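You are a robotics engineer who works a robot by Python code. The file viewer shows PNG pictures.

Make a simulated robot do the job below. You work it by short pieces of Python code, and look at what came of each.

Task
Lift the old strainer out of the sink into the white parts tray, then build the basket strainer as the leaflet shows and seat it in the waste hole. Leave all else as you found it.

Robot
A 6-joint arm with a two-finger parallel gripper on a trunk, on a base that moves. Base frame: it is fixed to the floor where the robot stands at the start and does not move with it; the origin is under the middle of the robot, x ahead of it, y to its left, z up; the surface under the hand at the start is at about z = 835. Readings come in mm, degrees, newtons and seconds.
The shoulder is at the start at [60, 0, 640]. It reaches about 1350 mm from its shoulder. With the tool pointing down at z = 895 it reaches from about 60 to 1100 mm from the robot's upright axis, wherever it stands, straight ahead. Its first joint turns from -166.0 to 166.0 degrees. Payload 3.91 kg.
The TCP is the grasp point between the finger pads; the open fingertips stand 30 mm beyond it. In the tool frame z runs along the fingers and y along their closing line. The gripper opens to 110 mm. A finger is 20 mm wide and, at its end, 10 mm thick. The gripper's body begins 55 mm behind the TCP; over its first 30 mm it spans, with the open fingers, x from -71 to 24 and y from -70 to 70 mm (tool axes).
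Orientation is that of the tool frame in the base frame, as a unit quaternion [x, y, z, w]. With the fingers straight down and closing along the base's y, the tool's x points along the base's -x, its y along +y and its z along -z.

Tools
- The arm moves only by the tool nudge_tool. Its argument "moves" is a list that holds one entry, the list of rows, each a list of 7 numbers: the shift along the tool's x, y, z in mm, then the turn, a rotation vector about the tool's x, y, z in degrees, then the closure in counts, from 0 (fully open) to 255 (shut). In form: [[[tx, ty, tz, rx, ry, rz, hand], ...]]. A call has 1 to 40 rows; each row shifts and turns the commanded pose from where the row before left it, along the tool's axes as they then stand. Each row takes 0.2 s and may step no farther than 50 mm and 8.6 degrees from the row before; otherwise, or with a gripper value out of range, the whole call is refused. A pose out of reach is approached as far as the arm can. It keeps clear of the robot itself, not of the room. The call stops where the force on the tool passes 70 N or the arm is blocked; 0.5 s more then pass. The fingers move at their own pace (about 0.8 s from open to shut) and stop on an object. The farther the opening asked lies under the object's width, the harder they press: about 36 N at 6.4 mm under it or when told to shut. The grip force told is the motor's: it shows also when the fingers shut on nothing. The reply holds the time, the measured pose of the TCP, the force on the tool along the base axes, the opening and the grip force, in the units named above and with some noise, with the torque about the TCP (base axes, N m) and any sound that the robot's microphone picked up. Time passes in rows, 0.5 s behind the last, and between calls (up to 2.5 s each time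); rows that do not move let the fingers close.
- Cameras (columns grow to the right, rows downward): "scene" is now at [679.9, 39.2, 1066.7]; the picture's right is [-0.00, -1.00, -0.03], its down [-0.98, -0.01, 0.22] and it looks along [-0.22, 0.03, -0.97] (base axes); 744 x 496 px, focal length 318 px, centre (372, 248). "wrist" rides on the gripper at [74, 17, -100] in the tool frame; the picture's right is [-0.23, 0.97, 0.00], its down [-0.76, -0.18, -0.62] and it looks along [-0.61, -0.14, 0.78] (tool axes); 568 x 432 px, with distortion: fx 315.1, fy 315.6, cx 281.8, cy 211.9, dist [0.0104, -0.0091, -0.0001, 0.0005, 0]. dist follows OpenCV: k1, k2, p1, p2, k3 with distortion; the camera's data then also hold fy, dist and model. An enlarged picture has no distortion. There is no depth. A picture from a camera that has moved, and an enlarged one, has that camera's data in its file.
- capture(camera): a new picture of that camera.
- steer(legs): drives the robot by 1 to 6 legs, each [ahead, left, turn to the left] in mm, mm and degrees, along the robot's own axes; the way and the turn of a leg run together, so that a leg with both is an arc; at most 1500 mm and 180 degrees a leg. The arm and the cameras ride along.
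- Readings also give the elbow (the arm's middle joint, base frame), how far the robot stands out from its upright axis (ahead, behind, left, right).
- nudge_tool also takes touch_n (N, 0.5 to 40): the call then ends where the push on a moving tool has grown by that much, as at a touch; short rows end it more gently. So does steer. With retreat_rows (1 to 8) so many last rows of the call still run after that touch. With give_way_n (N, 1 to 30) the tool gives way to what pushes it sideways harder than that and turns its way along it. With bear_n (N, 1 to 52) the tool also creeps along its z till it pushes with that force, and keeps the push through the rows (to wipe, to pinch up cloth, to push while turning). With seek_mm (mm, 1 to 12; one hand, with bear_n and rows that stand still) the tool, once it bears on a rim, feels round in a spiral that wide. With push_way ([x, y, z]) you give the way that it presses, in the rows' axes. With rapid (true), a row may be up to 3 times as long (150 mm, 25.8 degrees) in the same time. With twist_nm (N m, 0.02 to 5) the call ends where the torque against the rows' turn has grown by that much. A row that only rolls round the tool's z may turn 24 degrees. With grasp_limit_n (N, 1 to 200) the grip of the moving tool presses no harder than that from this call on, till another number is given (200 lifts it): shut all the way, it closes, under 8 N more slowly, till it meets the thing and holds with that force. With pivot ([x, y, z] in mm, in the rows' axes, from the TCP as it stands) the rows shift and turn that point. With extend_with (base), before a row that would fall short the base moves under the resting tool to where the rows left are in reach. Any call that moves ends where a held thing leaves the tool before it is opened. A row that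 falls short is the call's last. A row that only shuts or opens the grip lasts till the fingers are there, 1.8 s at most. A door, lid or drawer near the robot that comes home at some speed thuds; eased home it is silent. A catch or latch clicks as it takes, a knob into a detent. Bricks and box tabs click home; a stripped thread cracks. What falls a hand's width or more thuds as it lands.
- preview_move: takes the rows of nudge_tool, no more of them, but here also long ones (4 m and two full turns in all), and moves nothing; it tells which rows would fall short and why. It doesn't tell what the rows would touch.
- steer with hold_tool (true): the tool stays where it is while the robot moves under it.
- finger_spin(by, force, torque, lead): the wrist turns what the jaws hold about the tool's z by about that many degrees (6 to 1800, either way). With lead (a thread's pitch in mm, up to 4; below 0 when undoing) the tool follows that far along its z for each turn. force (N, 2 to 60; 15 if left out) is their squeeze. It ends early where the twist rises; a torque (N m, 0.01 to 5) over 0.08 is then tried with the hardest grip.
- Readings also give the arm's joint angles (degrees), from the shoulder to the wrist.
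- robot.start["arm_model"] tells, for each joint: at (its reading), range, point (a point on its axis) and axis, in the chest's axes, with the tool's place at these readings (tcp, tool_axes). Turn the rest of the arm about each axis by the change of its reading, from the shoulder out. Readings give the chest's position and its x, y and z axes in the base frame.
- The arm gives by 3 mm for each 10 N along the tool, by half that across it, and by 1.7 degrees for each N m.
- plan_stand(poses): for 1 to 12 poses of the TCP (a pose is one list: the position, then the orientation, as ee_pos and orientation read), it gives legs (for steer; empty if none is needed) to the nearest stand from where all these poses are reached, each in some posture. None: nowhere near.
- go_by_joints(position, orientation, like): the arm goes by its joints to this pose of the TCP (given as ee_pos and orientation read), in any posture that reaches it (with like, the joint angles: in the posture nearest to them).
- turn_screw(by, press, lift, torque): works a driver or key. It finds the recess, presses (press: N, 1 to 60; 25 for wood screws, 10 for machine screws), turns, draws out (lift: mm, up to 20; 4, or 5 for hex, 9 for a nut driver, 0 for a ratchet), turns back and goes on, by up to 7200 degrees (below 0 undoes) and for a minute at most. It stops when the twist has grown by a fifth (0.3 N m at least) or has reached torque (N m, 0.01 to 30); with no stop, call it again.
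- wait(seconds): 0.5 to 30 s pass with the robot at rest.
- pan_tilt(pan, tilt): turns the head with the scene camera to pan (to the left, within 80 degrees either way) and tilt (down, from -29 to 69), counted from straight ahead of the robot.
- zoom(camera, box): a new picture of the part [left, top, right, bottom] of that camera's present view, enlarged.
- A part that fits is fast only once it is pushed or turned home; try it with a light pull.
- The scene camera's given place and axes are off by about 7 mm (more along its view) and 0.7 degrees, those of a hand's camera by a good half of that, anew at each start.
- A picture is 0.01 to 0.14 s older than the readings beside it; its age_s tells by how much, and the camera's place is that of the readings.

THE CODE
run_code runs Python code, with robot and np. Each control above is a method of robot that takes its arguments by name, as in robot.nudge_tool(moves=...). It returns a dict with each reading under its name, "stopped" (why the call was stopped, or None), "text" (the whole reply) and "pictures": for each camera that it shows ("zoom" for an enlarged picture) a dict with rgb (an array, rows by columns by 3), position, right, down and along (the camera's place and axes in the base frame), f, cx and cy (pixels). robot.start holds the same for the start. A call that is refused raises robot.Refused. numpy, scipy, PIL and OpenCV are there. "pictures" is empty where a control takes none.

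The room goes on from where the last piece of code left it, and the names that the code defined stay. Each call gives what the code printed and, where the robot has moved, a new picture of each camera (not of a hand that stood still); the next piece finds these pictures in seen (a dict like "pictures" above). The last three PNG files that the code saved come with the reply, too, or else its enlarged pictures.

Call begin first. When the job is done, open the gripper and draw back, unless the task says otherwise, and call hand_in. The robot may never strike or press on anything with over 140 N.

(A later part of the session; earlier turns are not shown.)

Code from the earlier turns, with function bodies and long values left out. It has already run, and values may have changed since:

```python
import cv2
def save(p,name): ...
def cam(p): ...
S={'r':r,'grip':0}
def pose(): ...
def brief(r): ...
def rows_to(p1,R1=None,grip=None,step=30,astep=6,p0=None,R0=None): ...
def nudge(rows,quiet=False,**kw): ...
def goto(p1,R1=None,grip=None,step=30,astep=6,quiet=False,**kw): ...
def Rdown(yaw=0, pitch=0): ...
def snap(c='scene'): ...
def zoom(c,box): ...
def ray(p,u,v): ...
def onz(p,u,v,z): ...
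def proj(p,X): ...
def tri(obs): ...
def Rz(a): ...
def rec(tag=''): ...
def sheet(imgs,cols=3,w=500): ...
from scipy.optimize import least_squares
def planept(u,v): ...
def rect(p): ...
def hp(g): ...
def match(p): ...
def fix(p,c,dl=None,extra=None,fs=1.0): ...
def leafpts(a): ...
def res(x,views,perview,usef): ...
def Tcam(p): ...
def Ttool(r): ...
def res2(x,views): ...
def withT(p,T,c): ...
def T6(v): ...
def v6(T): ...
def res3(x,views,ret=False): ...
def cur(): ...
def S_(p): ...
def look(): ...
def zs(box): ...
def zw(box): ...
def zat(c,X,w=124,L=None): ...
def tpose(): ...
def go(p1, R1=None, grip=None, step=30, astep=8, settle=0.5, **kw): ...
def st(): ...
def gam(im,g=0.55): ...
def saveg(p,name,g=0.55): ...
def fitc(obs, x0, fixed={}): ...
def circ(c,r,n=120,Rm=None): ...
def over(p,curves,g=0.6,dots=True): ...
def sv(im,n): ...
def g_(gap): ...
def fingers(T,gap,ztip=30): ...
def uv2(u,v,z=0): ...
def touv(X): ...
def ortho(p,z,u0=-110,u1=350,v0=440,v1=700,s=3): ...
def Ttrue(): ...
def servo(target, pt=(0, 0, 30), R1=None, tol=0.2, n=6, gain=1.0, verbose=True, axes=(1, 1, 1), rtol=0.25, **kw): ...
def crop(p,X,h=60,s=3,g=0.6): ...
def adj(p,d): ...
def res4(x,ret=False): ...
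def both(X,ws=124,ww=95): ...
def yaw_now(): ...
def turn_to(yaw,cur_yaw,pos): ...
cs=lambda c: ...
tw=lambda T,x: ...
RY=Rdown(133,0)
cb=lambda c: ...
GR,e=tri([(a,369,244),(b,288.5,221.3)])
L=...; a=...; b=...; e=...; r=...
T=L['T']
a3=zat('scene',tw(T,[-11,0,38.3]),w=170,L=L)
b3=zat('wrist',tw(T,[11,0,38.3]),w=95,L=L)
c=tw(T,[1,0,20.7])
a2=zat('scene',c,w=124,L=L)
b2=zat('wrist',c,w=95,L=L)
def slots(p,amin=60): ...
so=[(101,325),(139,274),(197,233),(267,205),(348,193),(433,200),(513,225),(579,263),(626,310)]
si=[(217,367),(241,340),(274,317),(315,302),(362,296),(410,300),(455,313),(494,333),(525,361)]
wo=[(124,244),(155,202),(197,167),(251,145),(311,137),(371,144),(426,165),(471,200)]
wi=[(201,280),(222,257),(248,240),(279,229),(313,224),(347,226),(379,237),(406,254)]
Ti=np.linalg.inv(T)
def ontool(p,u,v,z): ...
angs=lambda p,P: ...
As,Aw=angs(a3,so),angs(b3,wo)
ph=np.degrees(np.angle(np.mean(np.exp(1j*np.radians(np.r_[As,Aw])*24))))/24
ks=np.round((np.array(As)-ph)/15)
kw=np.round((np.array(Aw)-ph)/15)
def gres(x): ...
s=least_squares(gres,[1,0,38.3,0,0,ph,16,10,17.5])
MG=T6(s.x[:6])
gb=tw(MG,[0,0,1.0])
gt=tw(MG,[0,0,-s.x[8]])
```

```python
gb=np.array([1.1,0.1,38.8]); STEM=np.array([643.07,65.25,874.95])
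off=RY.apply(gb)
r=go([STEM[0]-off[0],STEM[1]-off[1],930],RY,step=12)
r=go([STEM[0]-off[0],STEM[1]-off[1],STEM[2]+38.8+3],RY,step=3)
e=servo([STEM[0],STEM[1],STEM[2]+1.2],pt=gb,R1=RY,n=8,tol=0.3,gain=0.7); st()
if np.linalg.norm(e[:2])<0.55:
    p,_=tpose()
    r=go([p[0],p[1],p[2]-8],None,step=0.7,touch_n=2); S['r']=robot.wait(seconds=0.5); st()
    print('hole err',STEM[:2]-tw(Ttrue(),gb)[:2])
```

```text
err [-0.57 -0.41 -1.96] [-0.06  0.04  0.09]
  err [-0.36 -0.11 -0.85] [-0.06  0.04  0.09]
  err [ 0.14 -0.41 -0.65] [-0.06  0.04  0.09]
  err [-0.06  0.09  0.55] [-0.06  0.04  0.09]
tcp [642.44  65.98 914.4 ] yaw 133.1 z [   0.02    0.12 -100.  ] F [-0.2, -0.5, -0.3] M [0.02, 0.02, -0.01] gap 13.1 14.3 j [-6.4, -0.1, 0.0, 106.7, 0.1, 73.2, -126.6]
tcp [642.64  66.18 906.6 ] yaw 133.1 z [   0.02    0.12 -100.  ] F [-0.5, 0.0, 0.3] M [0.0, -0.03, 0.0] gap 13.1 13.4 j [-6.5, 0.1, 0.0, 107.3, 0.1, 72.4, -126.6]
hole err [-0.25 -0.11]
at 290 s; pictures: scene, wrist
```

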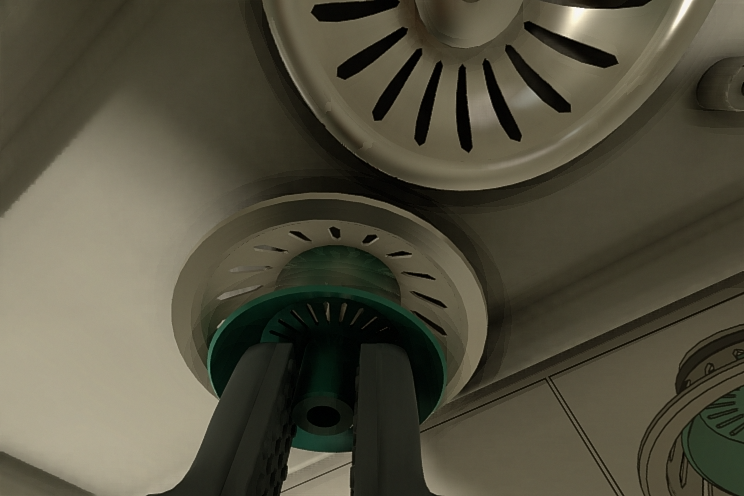

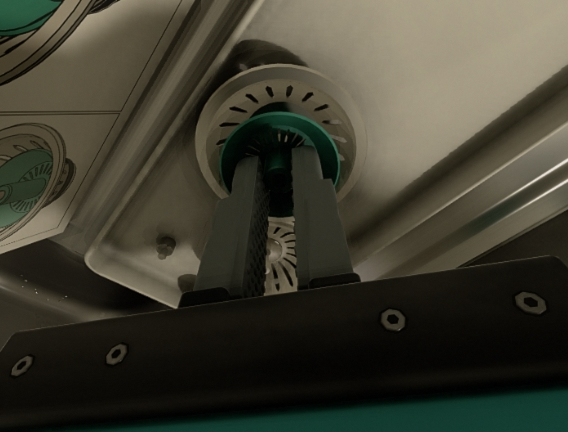

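```python
r=go([STEM[0]-off[0],STEM[1]-off[1],883.8],None,step=1.2,touch_n=2.5); S['r']=robot.wait(seconds=0.5); st()
bt=tw(Ttrue(),gb);print('bottom',bt)
if bt[2]<848:
    r=nudge([[0,0,0,0,0,0,g_(21)]]*4,quiet=True); st()
    p,_=tpose()
    r=go([p[0],p[1],916],None,step=4); st()
    a,b,L=both(STEM)
    sv(sheet([crop(a,STEM,80,3),crop(b,STEM,80,3)],2,480),'z1.png')
    a4,b4,L=both(STEM-[0,0,15],300,170);saveg(a4,'z2.png');saveg(b4,'z3.png')
```

```text
STOPPED stopped in row 20: the force on the tool changed by as much as was asked; the commanded pose now lies on the row's line, as far along as the tool got
{'clock': 295.0, 'ee_pos': [642.4, 65.0, 885.2], 'orientation': [0.917, -0.399, 0.0, -0.001], 'ft_force': [0.7, 0.3, 0.1], 'torque': [-0.01, 0.02, -0.01], 'finger_gap': 13.1, 'gripper_force': 14.2, 'stopped': "stopped in row 20: the force on the tool changed by as much as was asked; the commanded pose now lies on the row's line, as far along as the tool got"}
["joints allow a turn about the tool's z of: [290.0, -40.0]", "stopped in row 20: the force on the tool changed by as much as was asked; the commanded pose now lies on the row's line, as far along as the tool got"]
tcp [641.93  65.94 885.94] yaw 133.1 z [   0.      0.02 -100.  ] F [0.7, 0.2, 0.5] M [0.02, 0.02, 0.01] gap 13.1 14.0 j [-6.5, 0.5, 0.0, 109.1, 0.0, 70.3, -126.6]
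bottom [642.61  65.08 847.14]
tcp [642.09  65.75 886.16] yaw 133.1 z [   0.51   -0.64 -100.  ] F [-0.2, -0.2, 1.0] M [0.02, -0.03, -0.02] gap 20.4 0.1 j [-6.6, 0.4, 0.0, 109.1, -0.4, 70.0, -126.3]
tcp [642.79  66.26 915.35] yaw 133.1 z [   0.51   -0.61 -100.  ] F [-0.1, 0.6, 0.0] M [0.01, 0.02, -0.03] gap 21.4 0.1 j [-6.6, -0.2, 0.0, 106.6, -0.4, 73.1, -126.3]
at 299 s; pictures: scene, wrist, z1.png, z2.png, z3.png
```

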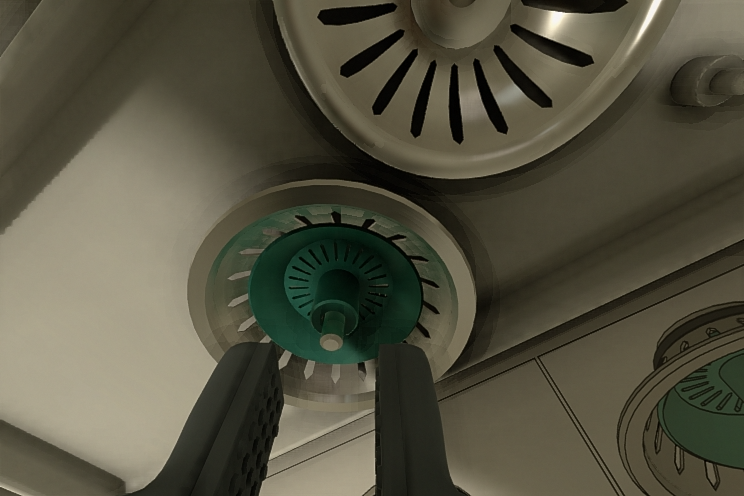

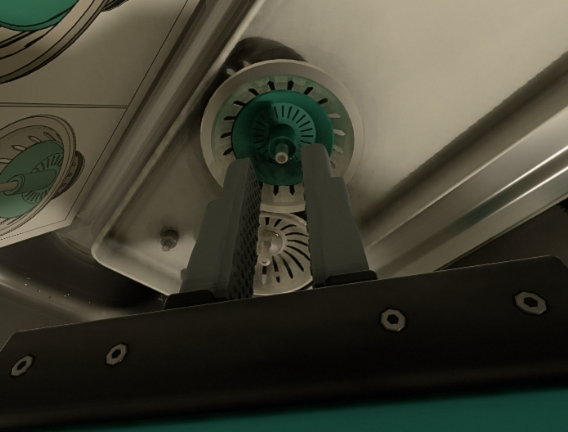

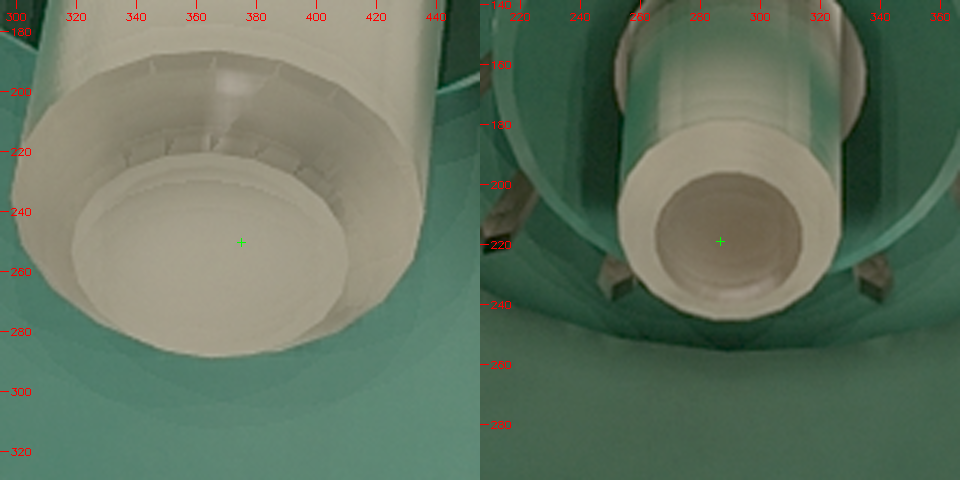

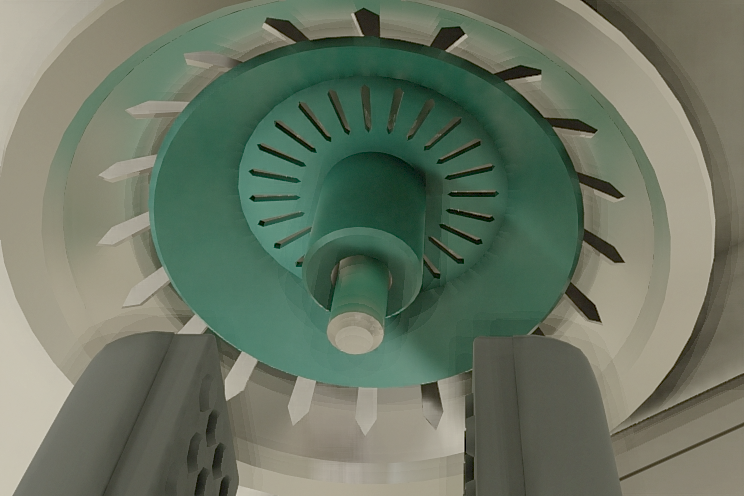

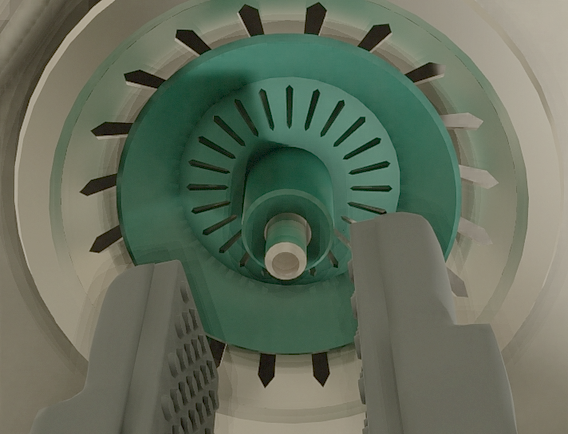

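```python
STEM,e=tri([(a,364.5,254.3),(b,289.5,217.3)]);print(STEM,e)
print('hub top',fitc([(a4,[(303,272),(424,275),(365,227)]),(b4,[(243,235),(334,230),(288,193)])],[643,65,865,7]))
KN=np.array([632.0,205.0,859.5]); RY=Rdown(80,0)
r=go([STEM[0],STEM[1],935],None,grip=g_(29),step=8)
r=go([KN[0],KN[1],935],RY,step=15)
r=go([KN[0],KN[1],903],RY,step=8); st()
ck=lambda c:[circ(c-[0,0,8],10.5,80),circ(c-[0,0,2],10.5,80),circ(c,8.5,60),circ(c-[0,0,20.5],7,60)]
a,b,L=both(KN-[0,0,8],170,95)
sv(over(a,ck(KN),0.45),'z1.png');sv(over(b,ck(KN),0.45),'z2.png')
```

```text
[642.91  64.89 875.06] [0.08253224376240277, 0.08253224376238234]
hub top (array([642.41,  65.22, 865.53,   6.88]), 0.10095598231992388)
tcp [632.48 204.43 903.34] yaw 79.7 z [   0.1    -0.16 -100.  ] F [-0.2, -0.2, 0.8] M [-0.02, 0.02, 0.01] gap 29.2 0.0 j [-19.7, 2.1, 0.0, 105.3, -0.1, 72.3, -59.9]
at 307 s; pictures: scene, wrist, z1.png, z2.png
```

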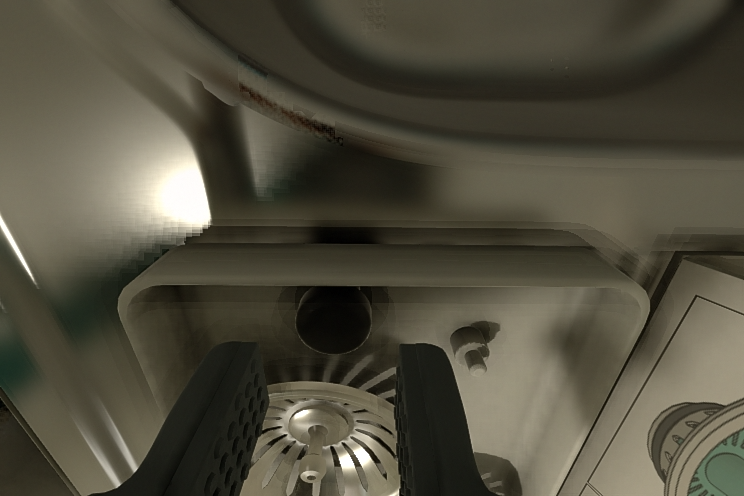

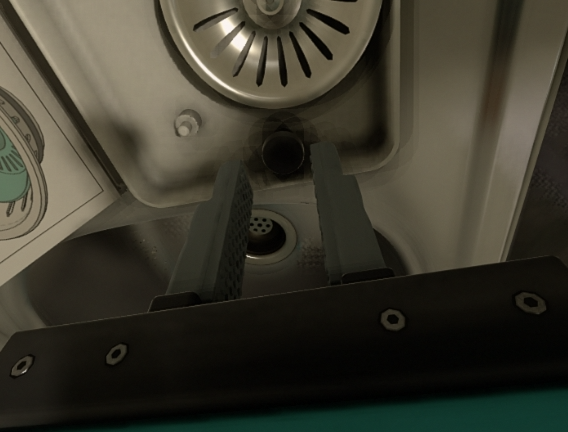

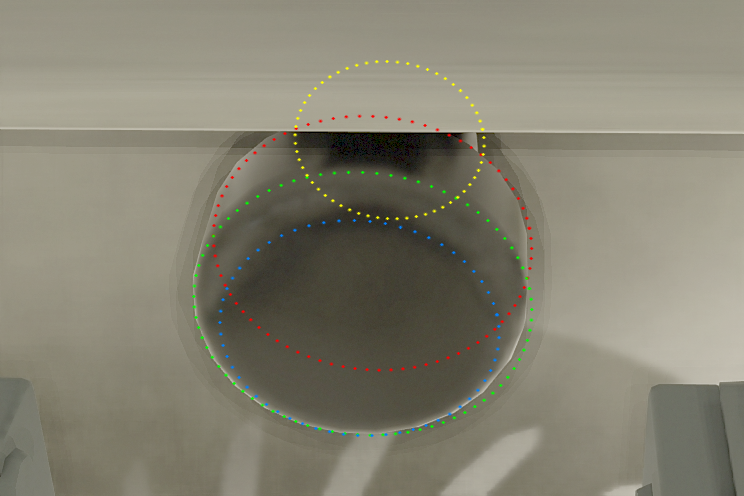

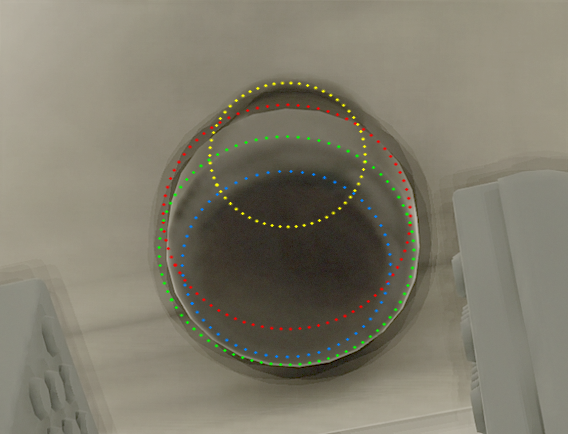

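```python
KN=np.array([631.7,205.15,859.5]); print('wall u',touv(onz(a,372,131,857.5)),'knob',touv(KN))
servo([KN[0],KN[1],864],R1=RY,n=3,tol=0.35,gain=0.8,rtol=0.2)
r=go([KN[0],KN[1],880.5],RY,step=1.5,touch_n=3); st()
if not r['stopped']:
    e=servo([KN[0],KN[1],850.3],R1=RY,n=5,tol=0.3,gain=0.7,rtol=0.18); st()
    r=nudge([[0,0,0,0,0,0,255]]*7,grasp_limit_n=15,quiet=True); st(); TK=Ttrue()
    hk=(np.linalg.inv(TK)@np.r_[KN,1])[:3];print(hk)
```

```text
wall u [327.05 586.83] knob [313.77 585.39]
  err [-0.8   0.77 -9.34] [-0.07 -0.08 -0.25]
  err [ 0.35 -0.52 -1.74] [0.47 0.38 0.24]
  err [-0.34 -0.14 -0.45] [ 0.02 -0.18  0.25]
  err [-0.12  0.08 -0.16] [ 0.07  0.27 -0.25]
tcp [631.71 205.09 880.08] yaw 79.7 z [   0.54   -0.63 -100.  ] F [0.7, -0.4, -0.7] M [-0.03, -0.02, -0.02] gap 29.2 0.1 j [-19.9, 2.6, 0.0, 107.3, -0.5, 69.7, -59.6]
  err [-0.17  0.25  0.22] [-0.37 -0.3  -0.25]
  err [0.07 0.47 0.43] [0.17 0.16 0.24]
  err [ 0.17 -0.33 -0.28] [0.17 0.15 0.25]
  err [-0.06 -0.07  0.22] [-0.28 -0.39 -0.25]
  err [ 0.2   0.17 -0.5 ] [-0.24  0.05 -0.25]
tcp [631.38 204.98 880.8 ] yaw 79.7 z [   0.42    0.   -100.  ] F [-0.7, 0.1, 0.5] M [-0.01, -0.02, 0.01] gap 29.2 0.1 j [-19.8, 2.5, 0.0, 107.3, -0.1, 69.7, -59.8]
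tcp [631.49 204.81 880.23] yaw 80.1 z [   0.15    0.33 -100.  ] F [0.2, 0.4, 0.5] M [0.0, 0.02, -0.01] gap 19.4 13.8 j [-19.7, 2.6, 0.0, 107.3, 0.1, 69.8, -60.4]
[-0.3  -0.13 20.73]
at 319 s; pictures: scene, wrist
```

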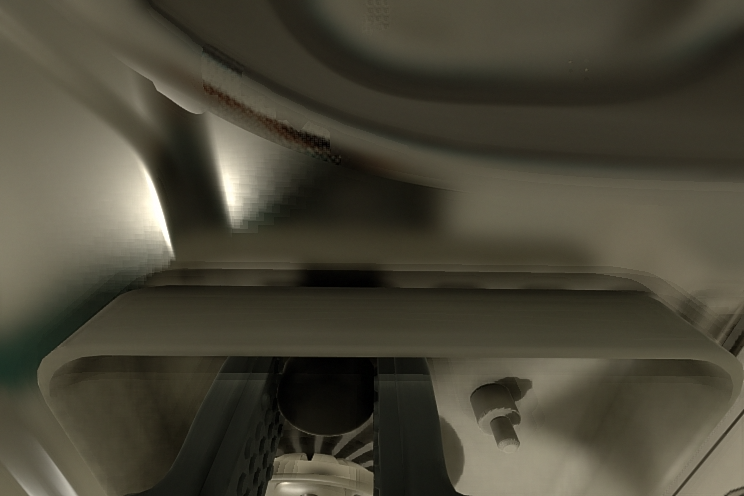

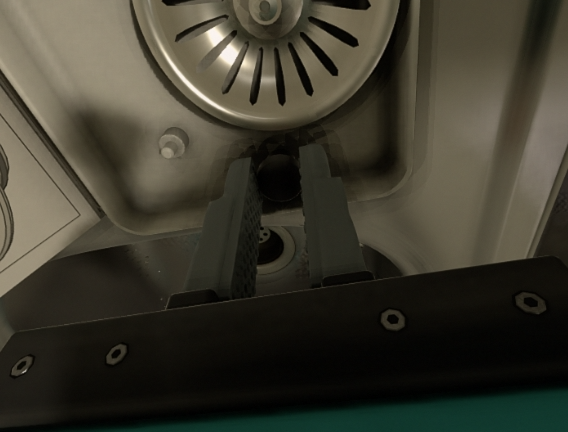

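```python
p,_=tpose()
r=go([p[0],p[1],892],None,step=2); st()
r=go([p[0],p[1],940],None,step=6)
r=nudge([[0,0,0,0,0,0,255]]*4,grasp_limit_n=36,quiet=True); st()
r=go([615,-10,935],RY,step=15); st()
def tcirc(T,x,r,n=80): return circ(tw(T,x),r,n,T[:3,:3])
T=Ttrue();a,b,L=both(tw(T,[0,0,31]),170,95)
kc=lambda T,x,y:[tcirc(T,[x,y,28.7],10.3),tcirc(T,[x,y,22.7],10.3),tcirc(T,[x,y,41.2],7)]
sv(over(a,kc(T,0,0),0.5),'z1.png');sv(over(b,kc(T,0,0),0.5),'z2.png')
```

```text
tcp [632.29 204.71 892.23] yaw 80.1 z [   0.15    0.33 -100.  ] F [0.9, 0.3, 0.3] M [-0.03, -0.02, -0.01] gap 19.4 13.7 j [-19.7, 2.3, 0.0, 106.3, 0.1, 71.0, -60.4]
tcp [630.76 204.59 940.49] yaw 80.1 z [   0.04    0.25 -100.  ] F [-0.5, -0.7, 0.7] M [0.01, 0.0, 0.01] gap 19.3 35.9 j [-19.7, 1.3, 0.0, 102.3, 0.1, 76.1, -60.4]
tcp [614.16  -9.19 935.03] yaw 80.1 z [   0.04    0.34 -100.  ] F [-0.2, 0.1, 0.8] M [0.04, 0.04, 0.0] gap 19.3 35.3 j [1.0, -3.5, 0.0, 108.1, 0.2, 75.2, -81.1]
at 330 s; pictures: scene, wrist, z1.png, z2.png
```

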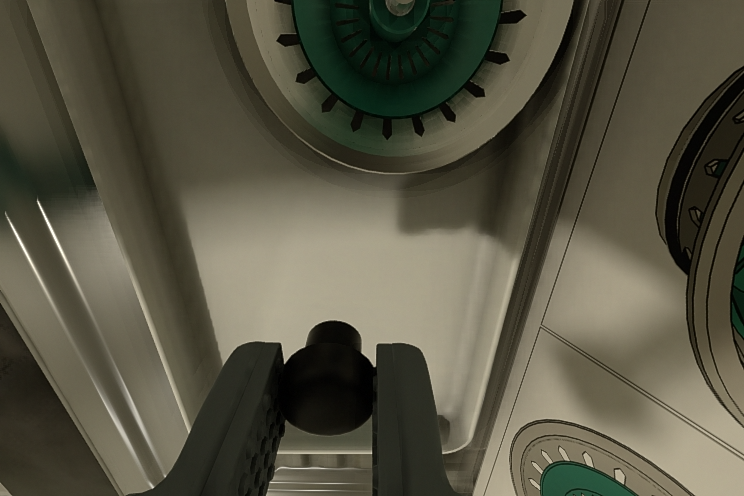

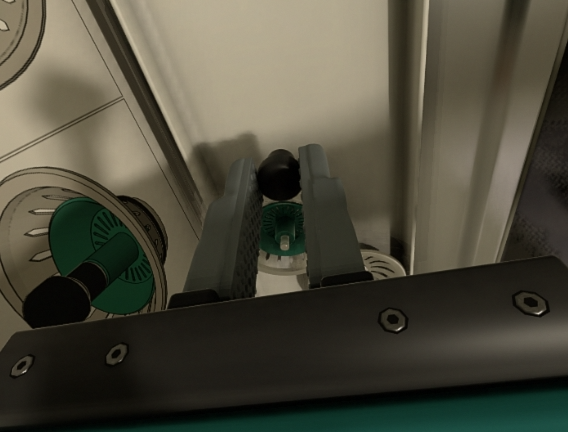

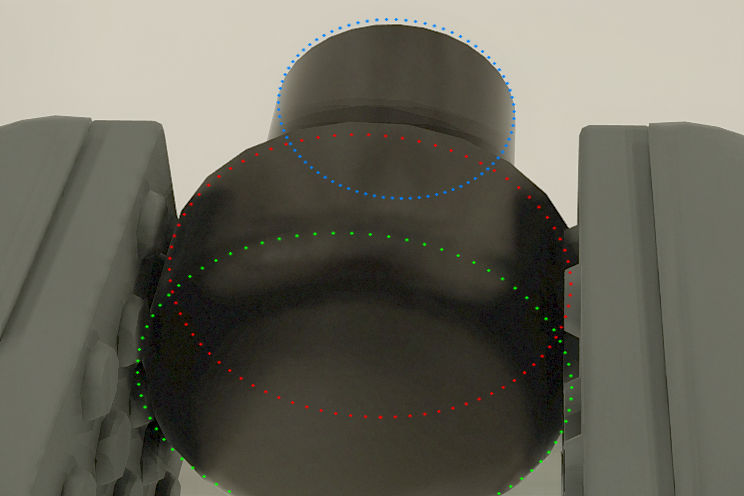

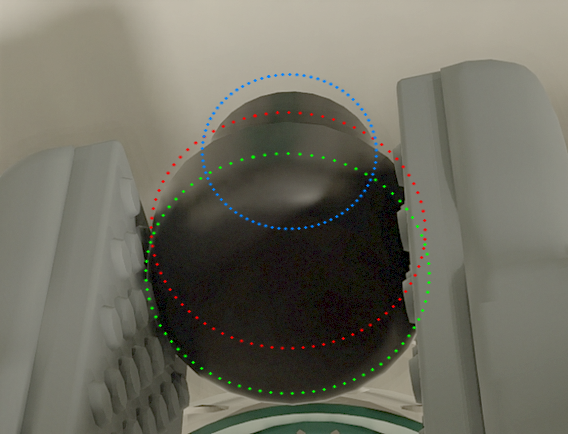

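```python
def intool(p,T):
    M=np.linalg.inv(T)@Tcam(p);q=dict(p);q['position']=M[:3,3].copy();q['right'],q['down'],q['along']=M[:3,:3].T.copy();return q
at,bt_=intool(a,L['T']),intool(b,L['T'])
neck=[(at,[(280,95),(295,64),(330,36),(388,24),(450,37),(495,68),(514,112)]),(bt_,[(218,134),(240,109),(265,96),(290,91),(320,97),(345,114),(362,136)])]
head=[(at,[(180,215),(207,180),(247,150),(300,129),(370,121),(440,131),(495,153),(545,192),(570,228)]),(bt_,[(185,160),(220,135),(290,121),(360,138),(398,172)])]
print(fitc(neck,[0,0,41,7]),fitc(neck,[0,0,41,7],{3:7.0}),fitc(neck,[0,0,41,7],{2:41.1}))
print(fitc(head,[0,0,29,10.3]))
sv(sheet([gam(a['rgb'],0.5)[:250,200:600],gam(b['rgb'],0.5)[50:250,130:450]],2,800),'z1.png')
```

```text
(array([-0.85, -0.16, 40.1 ,  6.74]), 0.1362273219288087) (array([-0.91, -0.2 , 39.63,  7.  ]), 0.17903220847187204) (array([-0.73, -0.1 , 41.1 ,  6.34]), 0.2778141781390129)
(array([-0.74, -0.35, 28.71, 10.38]), 0.06707589313753533)
at 330 s; pictures: z1.png
```

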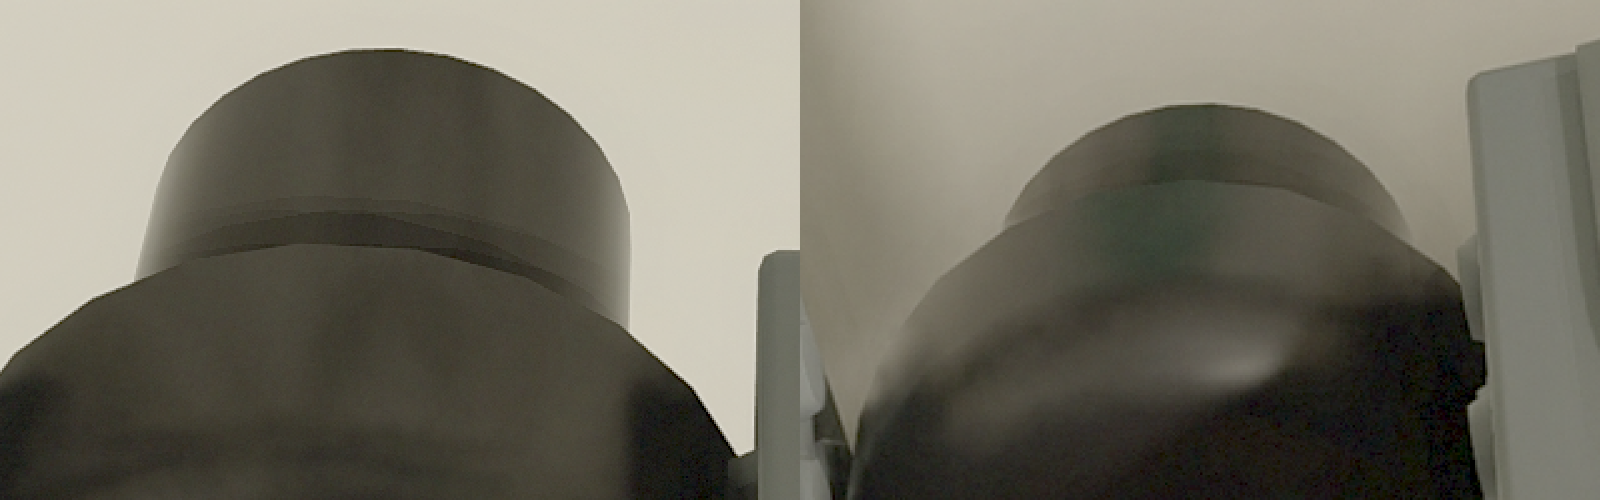

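```python
kb=np.array([-0.85,-0.15,40.7]); STEM=np.array([642.93,64.95,875.0]); off=RY.apply(kb)
r=go([STEM[0]-off[0],STEM[1]-off[1],933],RY,step=10)
r=go([STEM[0]-off[0],STEM[1]-off[1],STEM[2]+40.7+5],RY,step=3)
a,b,L=both(STEM+[0,0,0],150,95)
sv(sheet([over(a,[circ(STEM,2,30),circ(STEM-[0,0,9.5],7,40)],0.6),over(b,[circ(STEM,2,30),circ(STEM-[0,0,9.5],7,40)],0.6)],2,700),'z1.png')
e=servo([STEM[0],STEM[1],STEM[2]+1.2],pt=kb,R1=RY,n=8,tol=0.25,gain=0.7); st()
if np.linalg.norm(e[:2])<0.5:
    p,_=tpose()
    r=go([p[0],p[1],906.0],None,step=0.5,touch_n=4); S['r']=robot.wait(seconds=0.5); st()
    print('knob bottom',tw(Ttrue(),kb))
```

```text
err [-0.03  0.24 -3.92] [ 0.06 -0.34 -0.38]
  err [-0.02 -0.16 -0.7 ] [0.1  0.14 0.12]
  err [-0.01 -0.16 -0.7 ] [0.11 0.13 0.12]
  err [-0.01 -0.16 -0.7 ] [0.11 0.13 0.12]
  err [-0.71  0.64  0.5 ] [0.11 0.13 0.12]
  err [ 0.09 -0.16 -0.1 ] [0.11 0.13 0.12]
tcp [642.6   64.19 917.  ] yaw 80.1 z [  -0.15    0.26 -100.  ] F [0.3, 0.0, 0.2] M [-0.01, 0.03, 0.01] gap 19.3 35.6 j [-6.3, -0.2, 0.0, 106.4, 0.1, 73.6, -73.8]
tcp [642.1   64.1  905.97] yaw 80.1 z [  -0.14    0.31 -100.  ] F [-0.5, -0.2, 1.8] M [0.03, 0.0, 0.0] gap 19.3 35.3 j [-6.2, 0.0, 0.0, 107.4, 0.2, 72.4, -73.9]
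knob bottom [642.34  65.04 865.28]
at 345 s; pictures: scene, wrist, z1.png
```

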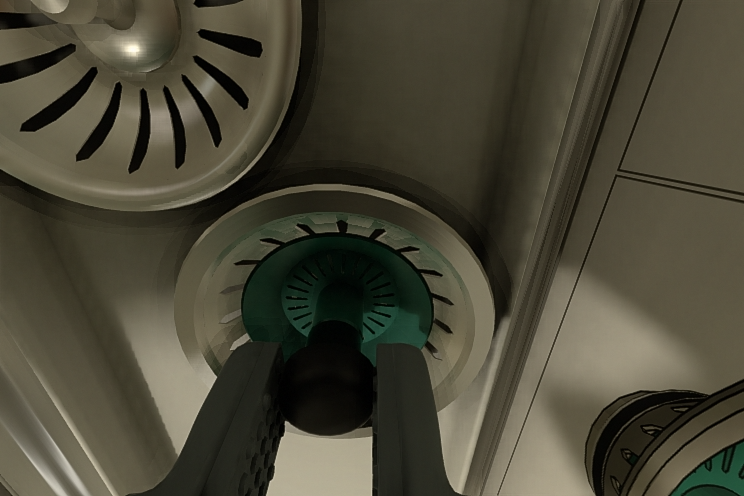

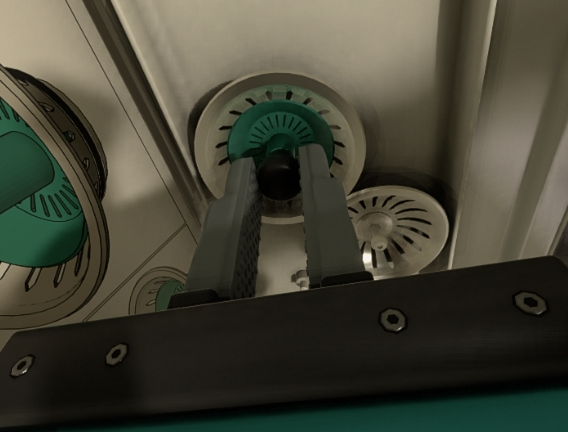

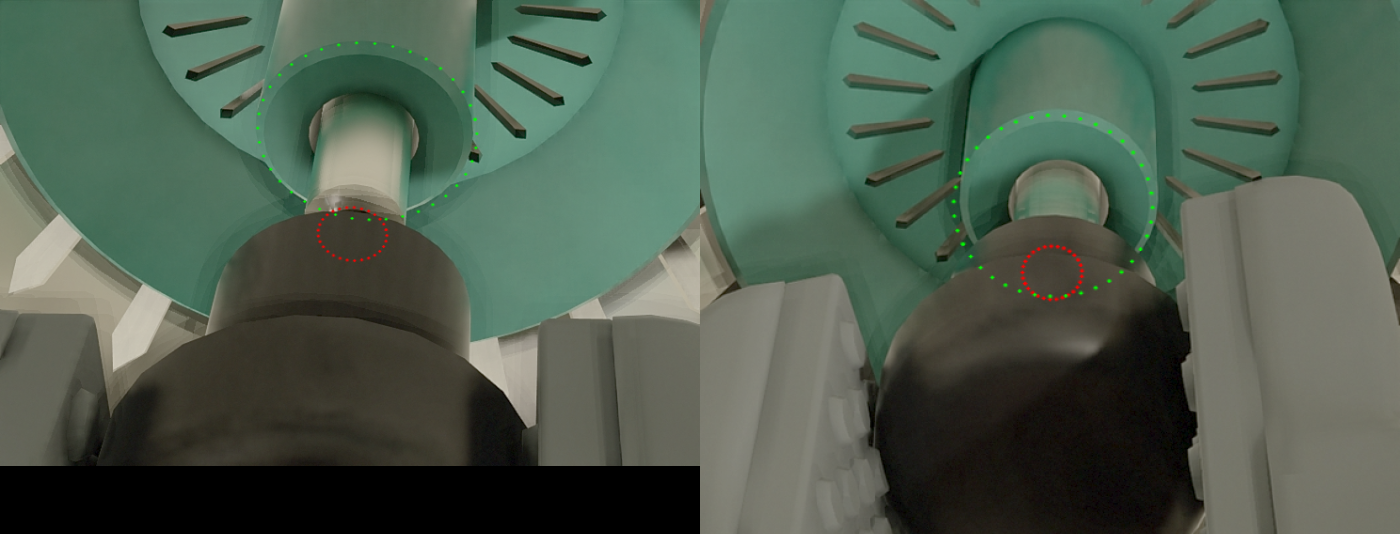

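```python
for k in range(6):
    r=nudge([[0,0,0.4,0,0,0,255]]*3+[[0,0,0,0,0,0,255]]*3,quiet=True)
    ex=[l for l in r['text'].split('\n') if not any(l.startswith(q) for q in ('clock','ee_pos','orientation','ft_force','torque','finger_gap','gripper_force','joint','elbow','robot x','stands out','chest','head pan'))]
    print(k,tw(Ttrue(),kb),r['ft_force'],r['finger_gap'],ex)
    if r['ft_force'][2]>20 or r['stopped']: break
a,b,L=both(STEM+[0,0,-5],170,95)
sv(sheet([gam(a['rgb'],0.5),gam(b['rgb'],0.5)],2,744),'z1.png')
```

```text
0 [642.55  65.17 865.82] [0.7, -0.4, 6.6] 19.3 ['mean force: [0.76, -0.49, 6.81]', 'heard: snap']
1 [642.6   65.29 865.81] [-0.2, 0.0, 9.3] 19.3 ['mean force: [0.33, -0.26, 8.23]']
2 [642.61  65.41 865.79] [0.3, -0.4, 10.6] 19.3 ['mean force: [-0.19, -0.49, 10.66]']
3 [642.61  65.3  865.71] [-0.7, 1.2, 15.8] 19.3 ['mean force: [0.05, 0.7, 15.67]']
4 [642.54  65.04 865.58] [-0.5, 0.3, 18.4] 19.3 ['mean force: [0.43, 0.94, 17.73]']
5 [642.68  65.06 865.63] [-0.9, -0.3, 20.8] 19.3 ['mean force: [-0.12, -0.22, 20.73]']
at 353 s; pictures: scene, wrist, z1.png
```

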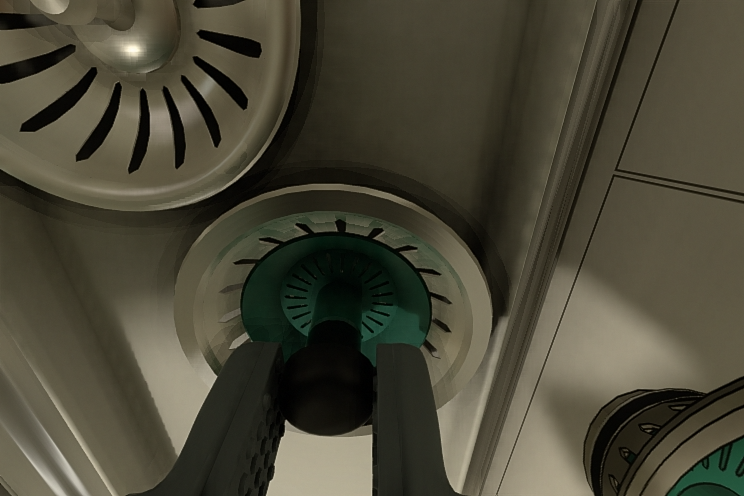

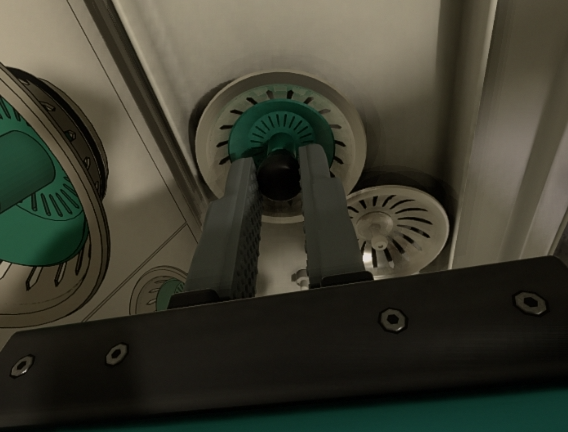

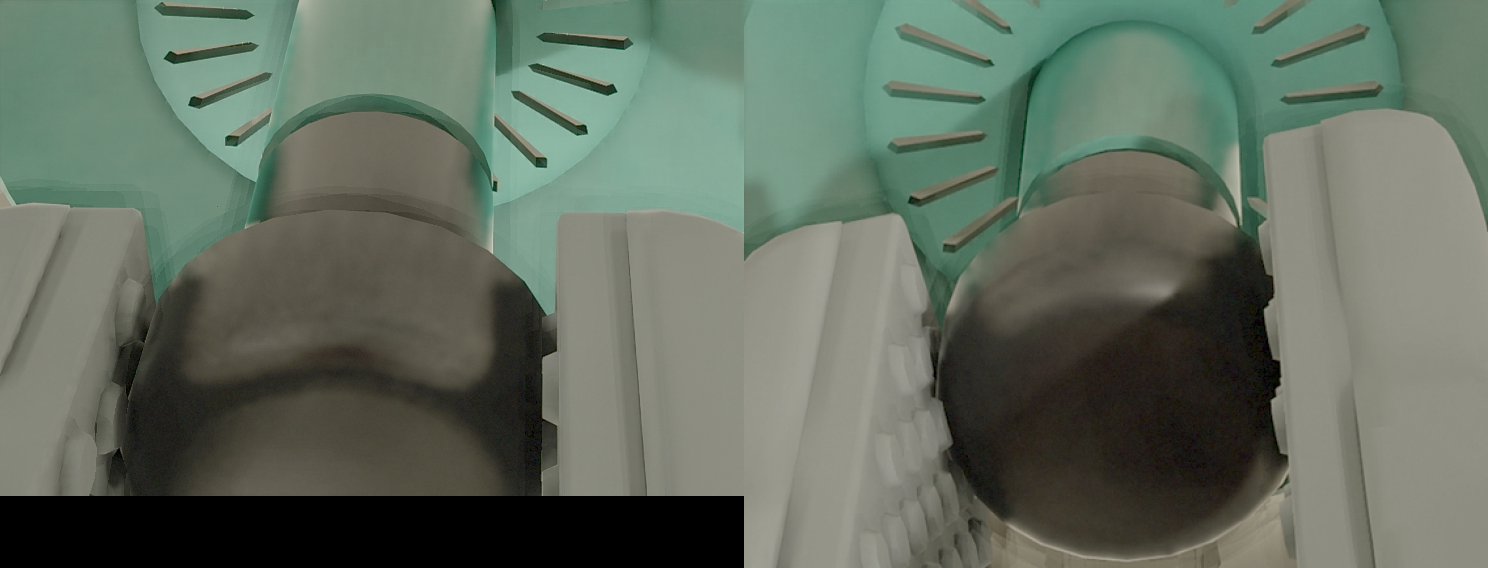

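```python
r=nudge([[0,0,-1.0,0,0,0,255]]*7+[[0,0,0,0,0,0,255]]*3); st()
r=nudge([[0,0,-1.0,0,0,0,255]]*8+[[0,0,0,0,0,0,255]]*5); st()
```

```text
{'clock': 354.6, 'ee_pos': [642.5, 64.5, 905.8], 'orientation': [-0.643, 0.766, 0.001, 0.0], 'ft_force': [0.4, -0.4, 4.1], 'torque': [-0.05, -0.02, 0.02], 'finger_gap': 19.3, 'gripper_force': 35.9, 'stopped': None}
['mean force: [0.03, -1.05, 3.93]', "joints allow a turn about the tool's z of: [240.0, -90.0]"]
tcp [642.5   64.47 906.54] yaw 80.1 z [  -0.11    0.19 -100.  ] F [0.4, -0.4, 4.1] M [-0.05, -0.02, 0.02] gap 19.3 35.9 j [-6.3, 0.1, 0.0, 107.3, 0.1, 72.5, -73.8]
{'clock': 357.3, 'ee_pos': [642.9, 63.5, 913.2], 'orientation': [-0.644, 0.765, 0.001, -0.001], 'ft_force': [0.2, -0.3, -0.4], 'torque': [0.0, 0.0, -0.01], 'finger_gap': 19.3, 'gripper_force': 35.8, 'stopped': None}
['mean force: [0.0, 0.1, -0.73]', "joints allow a turn about the tool's z of: [240.0, -90.0]"]
tcp [642.41  64.49 912.6 ] yaw 80.1 z [  -0.15    0.26 -100.  ] F [0.2, -0.3, -0.4] M [0.0, 0.0, -0.01] gap 19.3 35.8 j [-6.3, -0.1, 0.0, 106.8, 0.1, 73.1, -73.8]
at 357 s; pictures: scene, wrist
```

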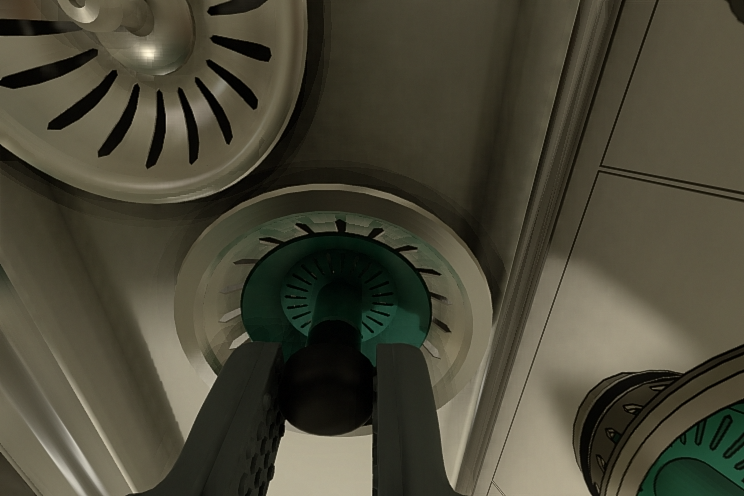

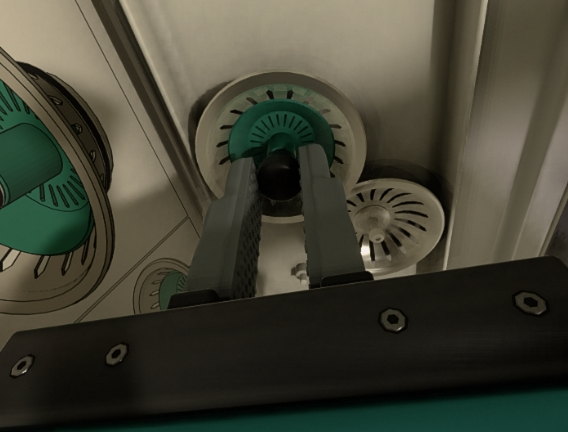

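```python
p,_=tpose()
r=go([p[0]-5,p[1],970],RY,step=6)
r=go([615,150,970],RY,step=12)
r=go([625,330,970],Rdown(85,0),step=15)
r=go([700,400,965],Rdown(90,0),step=15); RY=Rdown(90,0)
r=go([745,415,860],RY,step=15)
DR=np.array([768.25,426.7]); sb=np.array([-0.85,-0.15,67.5]); off=RY.apply(sb)
r=go([DR[0]-off[0],DR[1]-off[1],770],RY,step=12); st()
a,b,L=both([DR[0],DR[1],640],330,170)
cd=[circ([*DR,638],42),circ([*DR,611],19.5)]
sv(over(a,cd,0.5),'z1.png');sv(over(b,cd,0.5),'z2.png')
```

```text
tcp [768.92 425.02 770.37] yaw 90.0 z [  -0.13    0.12 -100.  ] F [0.4, 0.4, -0.6] M [0.01, 0.01, -0.02] gap 19.3 36.4 j [-31.0, 25.9, 0.0, 87.3, 0.1, 66.5, -59.0]
at 375 s; pictures: scene, wrist, z1.png, z2.png
```

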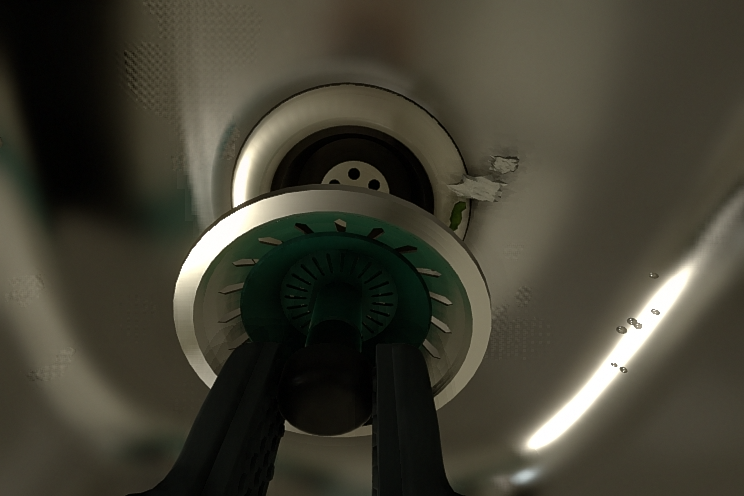

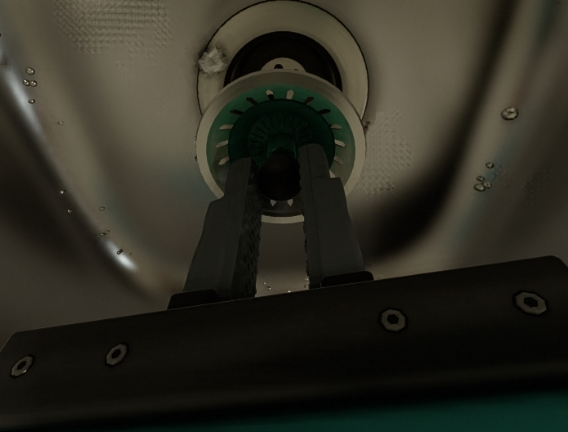

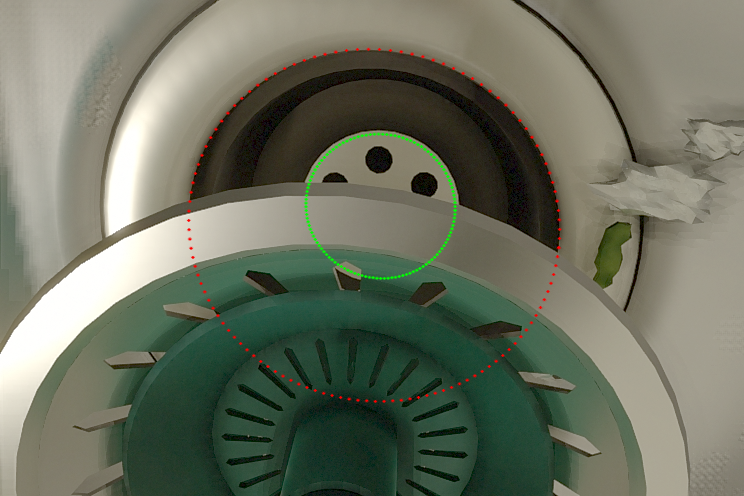

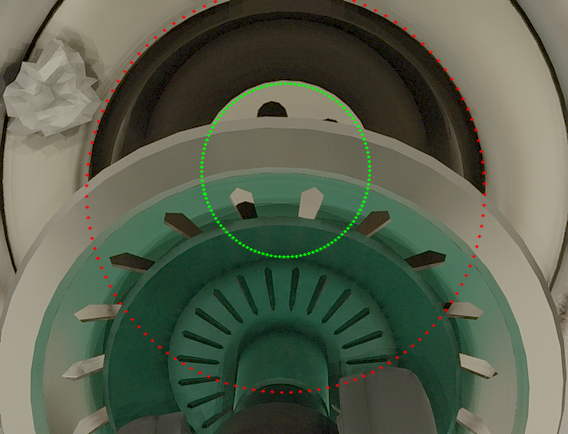

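```python
r=go([DR[0]-off[0],DR[1]-off[1],705],RY,step=5,touch_n=4); st()
rimp=np.array([-0.85,-0.15,43.0])
e=servo([DR[0],DR[1],652],pt=rimp,R1=RY,n=5,tol=0.35,gain=0.7,rtol=0.2); st()
p,_=tpose()
r=go([p[0],p[1],674],None,step=0.8,touch_n=3); S['r']=robot.wait(seconds=0.5); st()
T=Ttrue();print('rim',tw(T,rimp),'bottom',tw(T,sb))
```

```text
tcp [768.05 427.08 704.84] yaw 90.0 z [   0.64    0.01 -100.  ] F [0.8, 0.6, -0.2] M [-0.01, 0.01, 0.01] gap 19.3 35.8 j [-31.2, 28.2, 0.0, 91.0, -0.3, 60.2, -58.6]
  err [-0.23 -1.24 -9.85] [-0.37  0.    0.03]
  err [ 0.21  0.15 -2.51] [ 0.2  -0.06  0.02]
  err [-0.2  -0.16 -0.51] [ 0.2  -0.05  0.03]
tcp [768.45 426.05 695.51] yaw 90.0 z [  -0.35   -0.1  -100.  ] F [-0.4, 0.1, 0.0] M [0.04, 0.02, 0.0] gap 19.3 35.6 j [-31.0, 28.7, 0.0, 91.2, 0.0, 60.0, -58.9]
STOPPED stopped in row 23: the force on the tool changed by as much as was asked; the commanded pose now lies on the row's line, as far along as the tool got
{'clock': 386.5, 'ee_pos': [769.0, 426.0, 678.0], 'orientation': [-0.707, 0.707, 0.001, 0.0], 'ft_force': [0.1, 0.2, -0.1], 'torque': [0.01, -0.02, -0.02], 'finger_gap': 19.3, 'gripper_force': 35.6, 'stopped': "stopped in row 23: the force on the tool changed by as much as was asked; the commanded pose now lies on the row's line, as far along as the tool got"}
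["joints allow a turn about the tool's z of: [230.0, -110.0]", "stopped in row 23: the force on the tool changed by as much as was asked; the commanded pose now lies on the row's line, as far along as the tool got"]
tcp [768.15 425.65 679.91] yaw 90.0 z [  -0.34   -0.1  -100.  ] F [1.1, -0.8, -0.2] M [0.02, -0.04, 0.04] gap 19.3 35.7 j [-31.0, 29.3, 0.0, 92.0, 0.0, 58.6, -58.9]
rim [768.16 426.46 636.91] bottom [768.08 426.44 612.41]
at 387 s; pictures: scene, wrist
```

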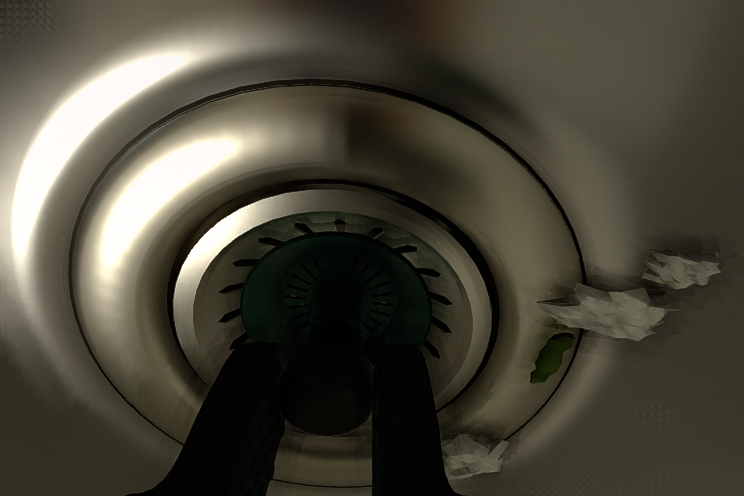

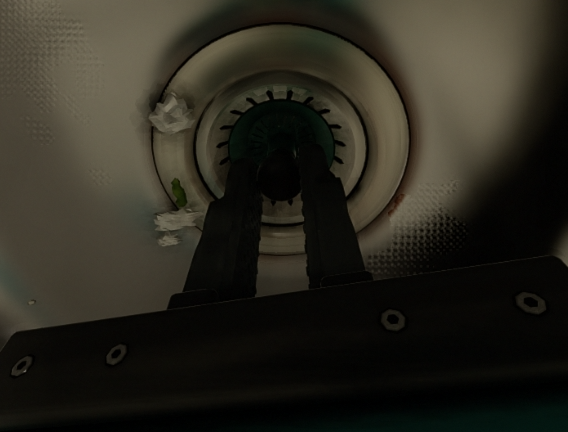

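```python
for k in range(5):
    r=nudge([[0,0,0.4,0,0,0,255]]*3+[[0,0,0,0,0,0,255]]*3,quiet=True)
    ex=[l for l in r['text'].split('\n') if not any(l.startswith(q) for q in ('clock','ee_pos','orientation','ft_force','torque','finger_gap','gripper_force','joint','elbow','robot x','stands out','chest','head pan'))]
    print(k,tw(Ttrue(),rimp),r['torque'],ex)
    if r['ft_force'][2]>8 or r['stopped']: break
n=k+1
```

```text
0 [767.95 427.02 636.74] [0.02, -0.06, 0.05] ['mean force: [0.05, -0.83, 1.21]']
1 [767.87 426.94 636.64] [0.0, -0.06, 0.0] ['mean force: [0.15, -0.03, 4.41]']
2 [767.98 426.81 636.48] [0.0, -0.06, -0.02] ['mean force: [-0.55, 0.64, 8.34]']
at 391 s; pictures: scene, wrist
```

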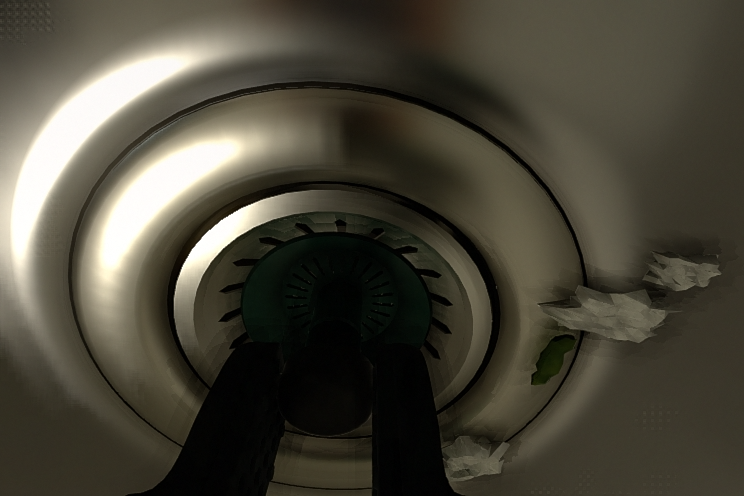

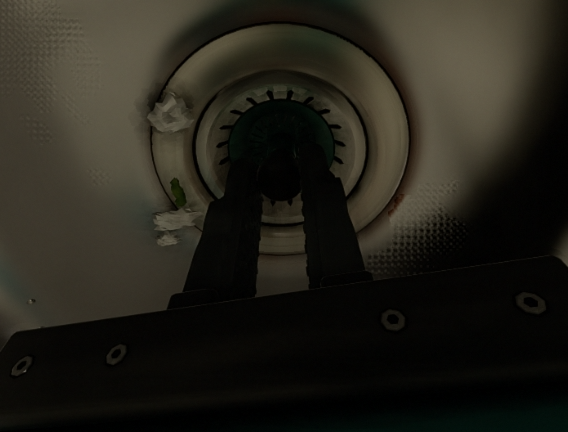

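```python
r=nudge([[0,0,-0.6,0,0,0,255]]*4+[[0,0,0,0,0,0,255]]*2,quiet=True); st()
r=nudge([[0,0,0,0,0,0,g_(34)]]*4); st()
p,_=tpose()
r=go([p[0],p[1],715],None,step=4)
r=go([765,420,770],RY,grip=g_(70),step=10); st()
a,b,L=both([DR[0],DR[1],640],300,170)
cd=[circ([*DR,637.7],40.5),circ([*DR,657.3],10.3,60)]
sv(over(a,cd,0.55),'z1.png');sv(over(b,cd,0.55),'z2.png')
```

```text
tcp [767.71 425.81 679.69] yaw 90.0 z [   0.14    0.1  -100.  ] F [-0.1, 0.2, 1.9] M [0.01, -0.08, 0.01] gap 19.3 36.0 j [-31.1, 29.2, 0.0, 92.1, 0.0, 58.2, -58.9]
{'clock': 393.4, 'ee_pos': [767.9, 425.7, 677.8], 'orientation': [-0.707, 0.707, 0.0, 0.001], 'ft_force': [0.2, -0.4, -0.7], 'torque': [0.0, 0.0, -0.01], 'finger_gap': 34.1, 'gripper_force': 0.0, 'stopped': None}
['mean force: [0.09, 0.34, 0.57]', "joints allow a turn about the tool's z of: [230.0, -110.0]"]
tcp [767.88 425.78 678.25] yaw 90.0 z [   0.04   -0.01 -100.  ] F [0.2, -0.4, -0.7] M [0.0, 0.0, -0.01] gap 34.1 0.0 j [-31.1, 29.3, 0.0, 92.2, -0.1, 58.2, -58.9]
tcp [764.56 420.35 770.71] yaw 90.0 z [  -0.05   -0.1  -100.  ] F [0.2, -0.6, -0.3] M [0.03, 0.0, 0.03] gap 70.3 0.0 j [-30.9, 25.3, 0.0, 88.2, -0.1, 66.2, -59.1]
at 398 s; pictures: scene, wrist, z1.png, z2.png
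```

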